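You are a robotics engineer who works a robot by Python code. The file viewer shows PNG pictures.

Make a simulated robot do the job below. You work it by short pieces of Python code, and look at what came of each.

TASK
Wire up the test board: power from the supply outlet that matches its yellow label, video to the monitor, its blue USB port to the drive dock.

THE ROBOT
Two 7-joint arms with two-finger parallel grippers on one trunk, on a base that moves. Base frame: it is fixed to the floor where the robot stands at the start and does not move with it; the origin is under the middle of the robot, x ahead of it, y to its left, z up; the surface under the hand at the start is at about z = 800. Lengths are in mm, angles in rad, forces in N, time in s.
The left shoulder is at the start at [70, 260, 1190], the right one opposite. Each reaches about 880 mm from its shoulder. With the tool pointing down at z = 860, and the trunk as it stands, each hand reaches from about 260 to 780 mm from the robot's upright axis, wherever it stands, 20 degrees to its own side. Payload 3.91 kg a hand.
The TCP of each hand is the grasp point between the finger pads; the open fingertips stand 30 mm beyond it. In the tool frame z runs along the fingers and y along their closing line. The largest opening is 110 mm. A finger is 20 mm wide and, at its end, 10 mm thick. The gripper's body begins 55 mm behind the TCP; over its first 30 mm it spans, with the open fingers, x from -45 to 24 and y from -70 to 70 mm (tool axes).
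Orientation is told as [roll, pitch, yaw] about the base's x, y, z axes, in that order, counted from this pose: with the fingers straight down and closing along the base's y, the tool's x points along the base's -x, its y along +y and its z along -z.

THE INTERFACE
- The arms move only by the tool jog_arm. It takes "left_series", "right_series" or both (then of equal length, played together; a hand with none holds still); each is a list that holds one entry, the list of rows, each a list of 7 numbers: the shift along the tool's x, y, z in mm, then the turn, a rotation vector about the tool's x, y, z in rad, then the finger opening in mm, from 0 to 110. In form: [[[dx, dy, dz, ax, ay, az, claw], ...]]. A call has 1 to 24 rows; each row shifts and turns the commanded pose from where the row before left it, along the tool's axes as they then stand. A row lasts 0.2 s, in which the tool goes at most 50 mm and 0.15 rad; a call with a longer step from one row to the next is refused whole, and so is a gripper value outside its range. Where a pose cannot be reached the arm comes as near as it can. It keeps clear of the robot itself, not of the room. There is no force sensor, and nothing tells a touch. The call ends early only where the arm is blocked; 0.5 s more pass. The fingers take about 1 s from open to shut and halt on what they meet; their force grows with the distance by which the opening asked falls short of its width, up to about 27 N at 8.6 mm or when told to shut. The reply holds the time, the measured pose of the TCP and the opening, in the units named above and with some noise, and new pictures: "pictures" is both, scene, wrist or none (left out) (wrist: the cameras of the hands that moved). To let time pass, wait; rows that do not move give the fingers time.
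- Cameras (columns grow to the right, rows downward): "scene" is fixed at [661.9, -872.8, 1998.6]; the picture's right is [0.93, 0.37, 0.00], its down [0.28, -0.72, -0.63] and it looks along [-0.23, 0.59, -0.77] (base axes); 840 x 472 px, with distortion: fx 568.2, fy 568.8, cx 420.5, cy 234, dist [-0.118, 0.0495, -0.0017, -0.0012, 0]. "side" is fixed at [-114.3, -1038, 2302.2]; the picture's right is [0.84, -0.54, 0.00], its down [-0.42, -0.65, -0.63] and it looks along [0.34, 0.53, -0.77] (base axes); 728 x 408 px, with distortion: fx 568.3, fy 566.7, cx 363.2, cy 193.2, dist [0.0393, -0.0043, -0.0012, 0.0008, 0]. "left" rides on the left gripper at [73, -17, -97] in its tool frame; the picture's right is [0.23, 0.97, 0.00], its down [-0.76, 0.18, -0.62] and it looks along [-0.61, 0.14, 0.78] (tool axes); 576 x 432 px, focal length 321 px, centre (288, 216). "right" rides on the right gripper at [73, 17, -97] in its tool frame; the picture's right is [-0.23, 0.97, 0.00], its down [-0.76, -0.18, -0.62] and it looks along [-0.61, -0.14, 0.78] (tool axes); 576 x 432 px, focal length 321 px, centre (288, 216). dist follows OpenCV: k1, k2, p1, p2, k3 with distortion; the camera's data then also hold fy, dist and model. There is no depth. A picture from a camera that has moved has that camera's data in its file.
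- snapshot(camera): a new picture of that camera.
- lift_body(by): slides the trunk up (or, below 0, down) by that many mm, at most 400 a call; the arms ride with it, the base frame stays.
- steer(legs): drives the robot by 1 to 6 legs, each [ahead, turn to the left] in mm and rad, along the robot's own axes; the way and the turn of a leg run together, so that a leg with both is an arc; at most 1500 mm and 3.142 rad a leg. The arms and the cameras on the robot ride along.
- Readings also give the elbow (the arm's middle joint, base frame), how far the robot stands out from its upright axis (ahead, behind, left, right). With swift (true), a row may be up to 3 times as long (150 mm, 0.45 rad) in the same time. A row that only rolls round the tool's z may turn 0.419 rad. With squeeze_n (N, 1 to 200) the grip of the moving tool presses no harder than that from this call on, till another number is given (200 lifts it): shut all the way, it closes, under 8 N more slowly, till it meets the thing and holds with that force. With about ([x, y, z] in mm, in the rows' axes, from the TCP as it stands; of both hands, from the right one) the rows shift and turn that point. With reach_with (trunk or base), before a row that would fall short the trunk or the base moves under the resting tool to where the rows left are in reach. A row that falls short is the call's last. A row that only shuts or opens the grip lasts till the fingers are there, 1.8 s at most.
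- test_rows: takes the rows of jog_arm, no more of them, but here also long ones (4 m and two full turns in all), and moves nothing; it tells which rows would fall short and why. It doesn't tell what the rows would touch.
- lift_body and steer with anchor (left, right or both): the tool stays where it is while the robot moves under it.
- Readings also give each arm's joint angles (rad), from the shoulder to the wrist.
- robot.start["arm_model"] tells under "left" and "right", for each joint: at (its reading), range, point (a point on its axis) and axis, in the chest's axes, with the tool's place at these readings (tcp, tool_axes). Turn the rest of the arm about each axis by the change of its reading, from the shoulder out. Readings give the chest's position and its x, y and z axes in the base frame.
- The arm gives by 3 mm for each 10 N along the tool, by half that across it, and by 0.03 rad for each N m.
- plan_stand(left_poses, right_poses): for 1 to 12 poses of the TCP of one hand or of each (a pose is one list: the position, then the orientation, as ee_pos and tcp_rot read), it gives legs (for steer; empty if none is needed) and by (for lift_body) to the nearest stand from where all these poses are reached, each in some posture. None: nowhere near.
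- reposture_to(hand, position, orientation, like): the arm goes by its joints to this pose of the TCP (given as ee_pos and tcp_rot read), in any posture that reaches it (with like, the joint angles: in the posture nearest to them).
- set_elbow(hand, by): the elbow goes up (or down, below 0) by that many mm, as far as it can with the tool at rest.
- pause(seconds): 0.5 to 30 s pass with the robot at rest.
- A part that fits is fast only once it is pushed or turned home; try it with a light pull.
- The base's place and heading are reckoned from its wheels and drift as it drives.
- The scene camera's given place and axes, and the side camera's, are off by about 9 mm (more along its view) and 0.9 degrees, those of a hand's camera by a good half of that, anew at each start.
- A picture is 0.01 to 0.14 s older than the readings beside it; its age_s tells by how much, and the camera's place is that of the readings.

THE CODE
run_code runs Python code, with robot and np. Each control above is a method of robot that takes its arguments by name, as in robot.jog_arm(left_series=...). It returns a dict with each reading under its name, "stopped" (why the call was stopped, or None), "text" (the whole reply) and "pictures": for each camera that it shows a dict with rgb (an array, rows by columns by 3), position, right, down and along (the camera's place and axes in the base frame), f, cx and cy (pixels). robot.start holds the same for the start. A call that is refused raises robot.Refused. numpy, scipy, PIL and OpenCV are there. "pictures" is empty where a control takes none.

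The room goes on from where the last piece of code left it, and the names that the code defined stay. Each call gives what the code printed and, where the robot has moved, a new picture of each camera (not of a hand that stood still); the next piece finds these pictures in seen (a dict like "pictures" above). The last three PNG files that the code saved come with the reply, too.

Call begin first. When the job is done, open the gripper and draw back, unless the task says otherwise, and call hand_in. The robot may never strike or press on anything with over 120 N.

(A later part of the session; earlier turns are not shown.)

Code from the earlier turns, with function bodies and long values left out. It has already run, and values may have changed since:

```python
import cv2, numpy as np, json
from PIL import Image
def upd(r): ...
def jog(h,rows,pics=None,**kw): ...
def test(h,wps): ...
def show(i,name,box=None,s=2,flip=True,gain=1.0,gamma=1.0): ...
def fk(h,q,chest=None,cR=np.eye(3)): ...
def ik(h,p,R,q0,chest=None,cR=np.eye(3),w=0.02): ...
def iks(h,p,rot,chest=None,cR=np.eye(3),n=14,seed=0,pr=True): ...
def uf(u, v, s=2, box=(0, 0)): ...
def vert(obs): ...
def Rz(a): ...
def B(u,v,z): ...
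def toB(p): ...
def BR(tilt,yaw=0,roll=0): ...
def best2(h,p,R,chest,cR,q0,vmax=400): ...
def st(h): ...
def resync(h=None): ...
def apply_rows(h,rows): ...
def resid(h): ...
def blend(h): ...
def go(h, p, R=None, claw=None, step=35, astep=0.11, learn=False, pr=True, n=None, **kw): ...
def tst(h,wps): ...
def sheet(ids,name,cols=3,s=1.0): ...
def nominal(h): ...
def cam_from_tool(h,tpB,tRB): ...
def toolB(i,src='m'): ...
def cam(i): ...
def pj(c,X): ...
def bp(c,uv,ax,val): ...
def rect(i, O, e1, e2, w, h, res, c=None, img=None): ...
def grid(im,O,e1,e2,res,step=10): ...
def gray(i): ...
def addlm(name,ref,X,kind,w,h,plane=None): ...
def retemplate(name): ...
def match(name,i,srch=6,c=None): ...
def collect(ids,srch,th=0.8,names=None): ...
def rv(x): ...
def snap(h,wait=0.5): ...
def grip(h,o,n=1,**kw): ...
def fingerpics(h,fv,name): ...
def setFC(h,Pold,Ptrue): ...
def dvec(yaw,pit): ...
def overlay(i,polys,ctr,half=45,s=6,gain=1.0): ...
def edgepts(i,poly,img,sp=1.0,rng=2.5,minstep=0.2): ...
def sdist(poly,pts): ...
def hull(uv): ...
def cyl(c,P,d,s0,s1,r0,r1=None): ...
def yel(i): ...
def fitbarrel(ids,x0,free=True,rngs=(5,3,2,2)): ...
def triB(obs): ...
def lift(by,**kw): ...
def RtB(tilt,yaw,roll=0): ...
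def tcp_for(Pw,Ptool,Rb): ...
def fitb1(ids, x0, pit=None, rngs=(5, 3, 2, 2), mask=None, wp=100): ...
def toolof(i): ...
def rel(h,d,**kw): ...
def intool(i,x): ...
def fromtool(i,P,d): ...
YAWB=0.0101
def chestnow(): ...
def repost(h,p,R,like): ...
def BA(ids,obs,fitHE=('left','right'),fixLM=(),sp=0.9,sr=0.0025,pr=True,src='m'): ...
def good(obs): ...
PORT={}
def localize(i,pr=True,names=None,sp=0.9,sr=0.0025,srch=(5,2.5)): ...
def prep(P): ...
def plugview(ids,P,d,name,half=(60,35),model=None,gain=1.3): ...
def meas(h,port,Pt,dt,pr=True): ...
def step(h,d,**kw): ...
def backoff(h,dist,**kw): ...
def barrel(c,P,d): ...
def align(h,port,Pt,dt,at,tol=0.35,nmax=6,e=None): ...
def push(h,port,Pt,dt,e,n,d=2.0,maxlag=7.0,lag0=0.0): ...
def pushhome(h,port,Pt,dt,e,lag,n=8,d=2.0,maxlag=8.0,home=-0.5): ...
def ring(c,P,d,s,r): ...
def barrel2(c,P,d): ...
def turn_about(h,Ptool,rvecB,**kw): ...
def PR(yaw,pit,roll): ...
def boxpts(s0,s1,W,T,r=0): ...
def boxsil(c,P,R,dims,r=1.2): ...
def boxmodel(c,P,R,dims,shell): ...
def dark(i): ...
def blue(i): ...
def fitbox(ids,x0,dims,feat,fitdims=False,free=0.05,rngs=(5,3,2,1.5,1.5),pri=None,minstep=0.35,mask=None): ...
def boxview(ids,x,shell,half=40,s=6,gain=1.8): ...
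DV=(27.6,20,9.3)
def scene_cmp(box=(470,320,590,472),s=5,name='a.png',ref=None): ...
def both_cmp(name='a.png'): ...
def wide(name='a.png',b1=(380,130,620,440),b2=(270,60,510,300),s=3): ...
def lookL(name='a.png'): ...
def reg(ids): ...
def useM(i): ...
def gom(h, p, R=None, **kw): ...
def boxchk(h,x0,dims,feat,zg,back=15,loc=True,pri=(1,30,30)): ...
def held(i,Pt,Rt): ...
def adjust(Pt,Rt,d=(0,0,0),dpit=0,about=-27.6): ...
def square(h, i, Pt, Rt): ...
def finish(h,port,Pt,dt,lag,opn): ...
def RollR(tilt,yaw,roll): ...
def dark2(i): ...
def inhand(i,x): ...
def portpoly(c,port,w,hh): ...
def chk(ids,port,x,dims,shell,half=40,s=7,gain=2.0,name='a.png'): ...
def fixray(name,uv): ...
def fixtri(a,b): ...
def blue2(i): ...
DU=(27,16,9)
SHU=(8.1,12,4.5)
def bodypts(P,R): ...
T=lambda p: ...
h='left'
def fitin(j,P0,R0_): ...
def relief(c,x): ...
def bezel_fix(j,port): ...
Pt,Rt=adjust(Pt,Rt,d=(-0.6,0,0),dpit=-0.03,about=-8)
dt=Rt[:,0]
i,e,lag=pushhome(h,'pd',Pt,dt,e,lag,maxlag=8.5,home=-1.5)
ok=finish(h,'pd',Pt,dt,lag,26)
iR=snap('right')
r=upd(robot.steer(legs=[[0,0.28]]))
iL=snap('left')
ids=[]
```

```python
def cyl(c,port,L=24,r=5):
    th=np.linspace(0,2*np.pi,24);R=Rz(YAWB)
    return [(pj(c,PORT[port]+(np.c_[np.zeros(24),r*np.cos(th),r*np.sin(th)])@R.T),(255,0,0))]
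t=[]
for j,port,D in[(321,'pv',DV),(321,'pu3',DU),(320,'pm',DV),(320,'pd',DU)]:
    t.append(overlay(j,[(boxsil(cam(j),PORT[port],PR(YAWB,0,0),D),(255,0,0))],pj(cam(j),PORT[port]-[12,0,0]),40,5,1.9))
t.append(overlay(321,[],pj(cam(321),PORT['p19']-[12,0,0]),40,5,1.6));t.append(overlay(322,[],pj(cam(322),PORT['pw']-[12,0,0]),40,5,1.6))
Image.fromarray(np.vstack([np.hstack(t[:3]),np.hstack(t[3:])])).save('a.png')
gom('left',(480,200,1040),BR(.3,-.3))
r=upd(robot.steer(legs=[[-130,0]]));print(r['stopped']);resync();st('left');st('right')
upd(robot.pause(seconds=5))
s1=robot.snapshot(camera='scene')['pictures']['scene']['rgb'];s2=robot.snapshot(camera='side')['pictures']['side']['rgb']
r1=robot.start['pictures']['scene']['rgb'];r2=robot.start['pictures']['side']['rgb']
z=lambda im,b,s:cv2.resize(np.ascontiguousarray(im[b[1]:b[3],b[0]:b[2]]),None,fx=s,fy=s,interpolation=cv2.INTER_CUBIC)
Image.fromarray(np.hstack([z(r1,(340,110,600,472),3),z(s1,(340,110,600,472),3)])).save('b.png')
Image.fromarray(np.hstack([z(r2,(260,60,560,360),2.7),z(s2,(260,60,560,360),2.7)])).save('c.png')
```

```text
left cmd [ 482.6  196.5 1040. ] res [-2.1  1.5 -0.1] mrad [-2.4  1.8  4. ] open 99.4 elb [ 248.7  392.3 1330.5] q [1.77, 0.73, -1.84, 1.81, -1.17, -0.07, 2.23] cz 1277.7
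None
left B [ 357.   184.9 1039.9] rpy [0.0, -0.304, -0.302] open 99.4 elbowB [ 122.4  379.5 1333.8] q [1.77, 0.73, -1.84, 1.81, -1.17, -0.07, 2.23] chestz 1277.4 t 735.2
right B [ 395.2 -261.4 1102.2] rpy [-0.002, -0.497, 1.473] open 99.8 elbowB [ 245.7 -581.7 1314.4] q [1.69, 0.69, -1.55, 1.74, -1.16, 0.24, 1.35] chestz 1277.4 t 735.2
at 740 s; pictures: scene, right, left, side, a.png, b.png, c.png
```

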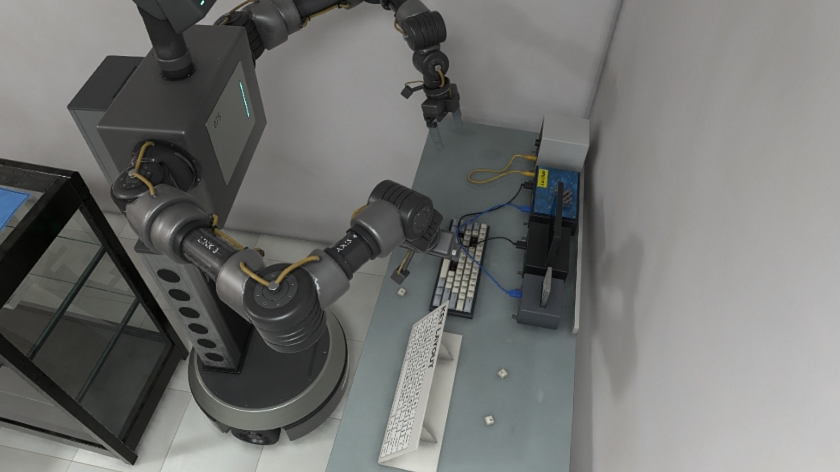

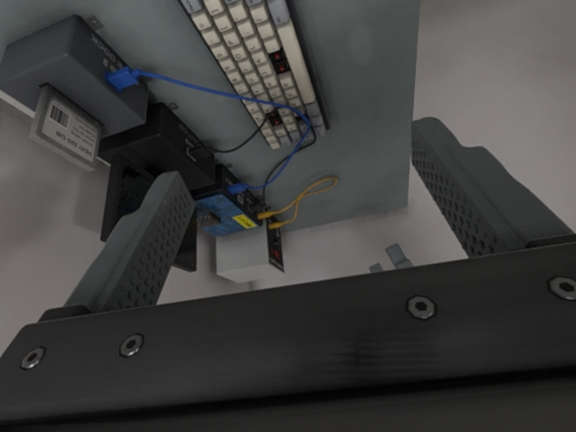

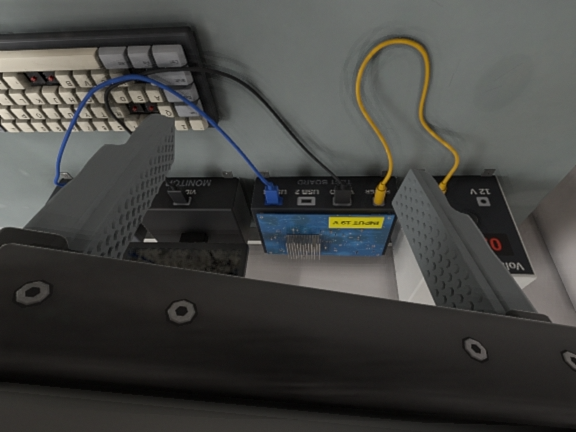

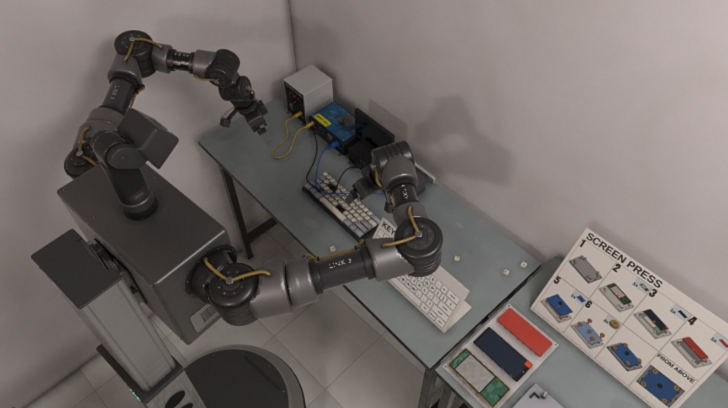

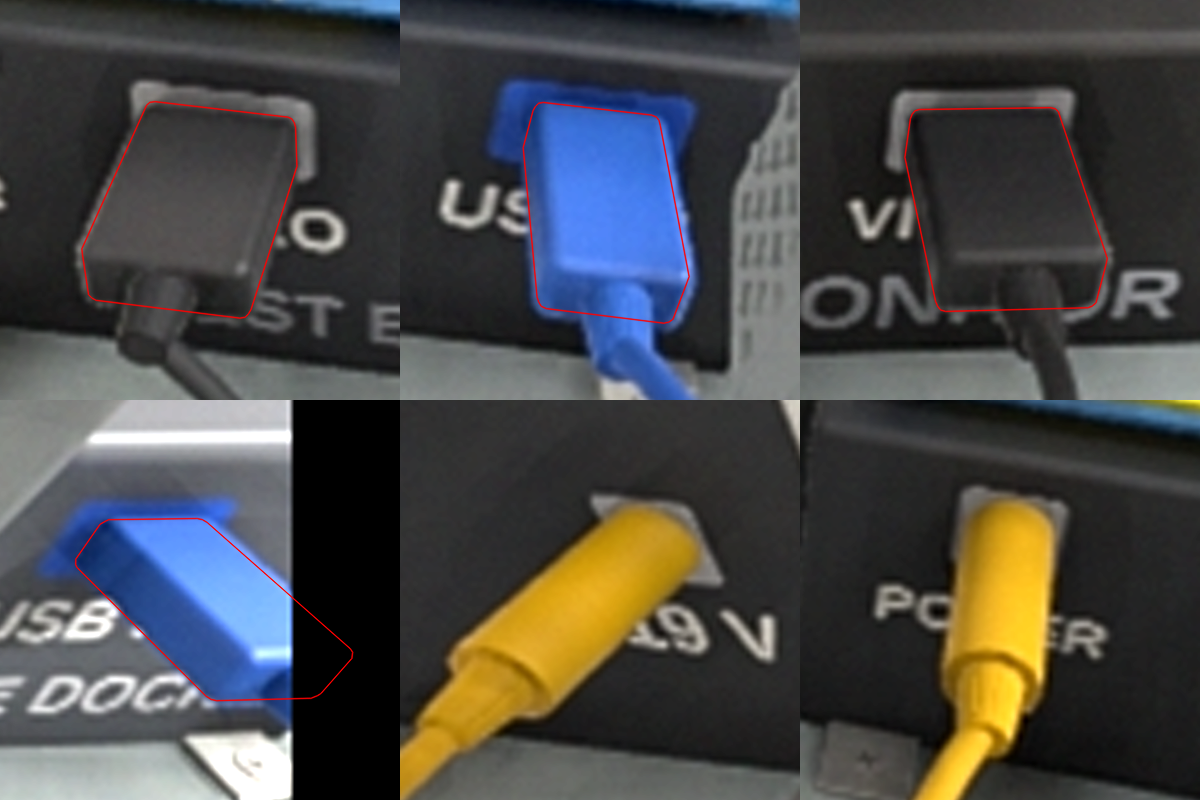

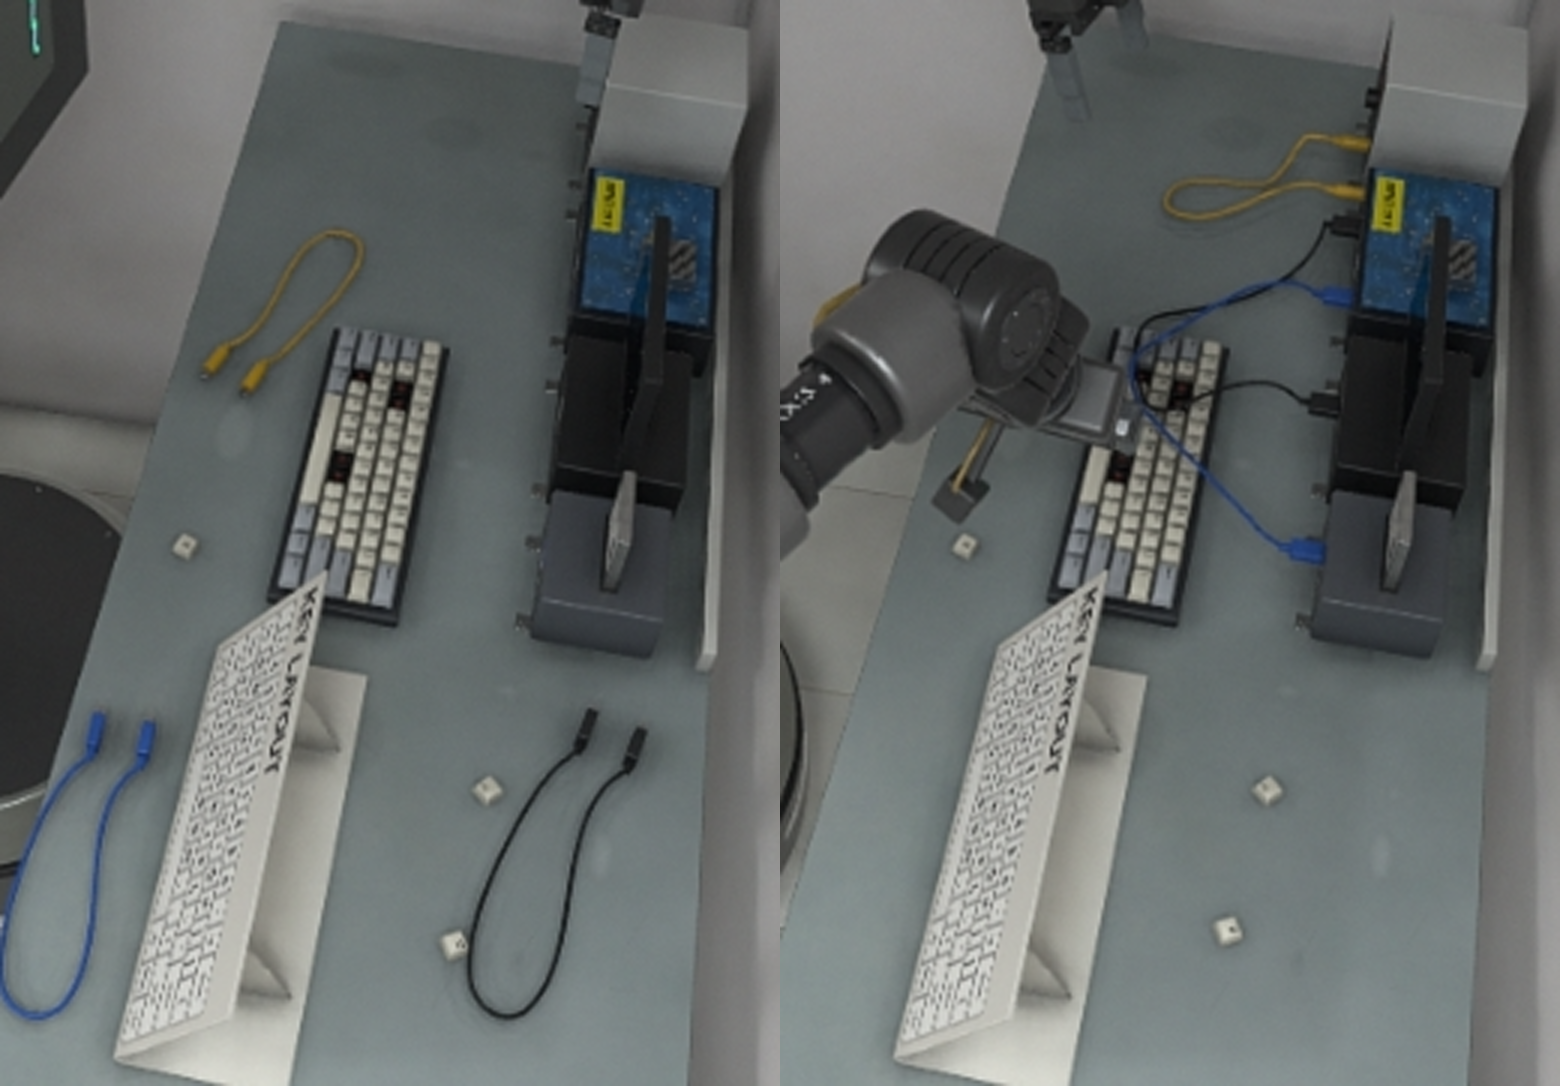

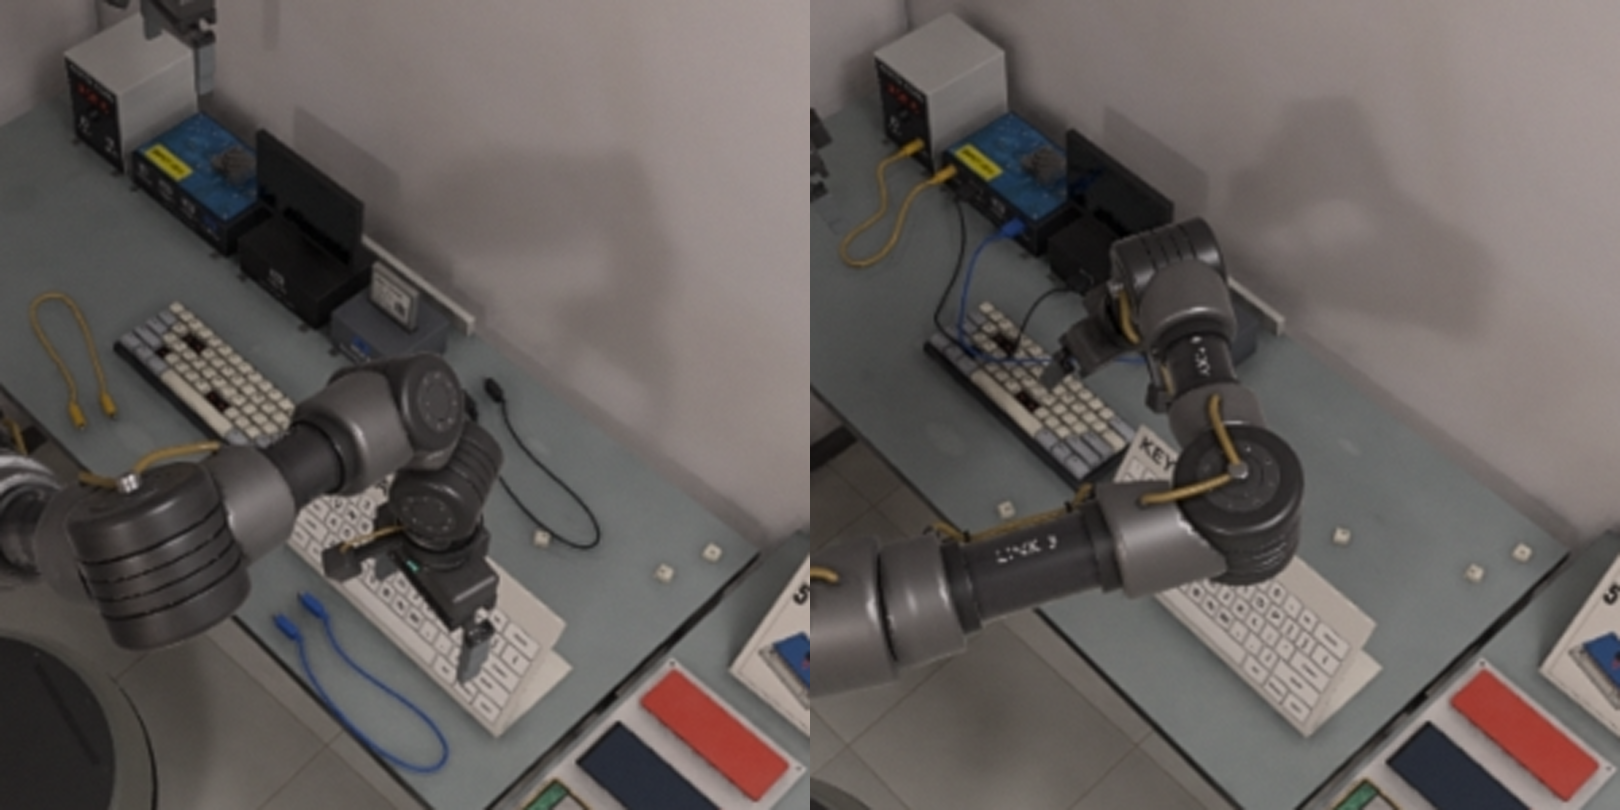

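Request:
hand_in()

```text
Handed in.
```

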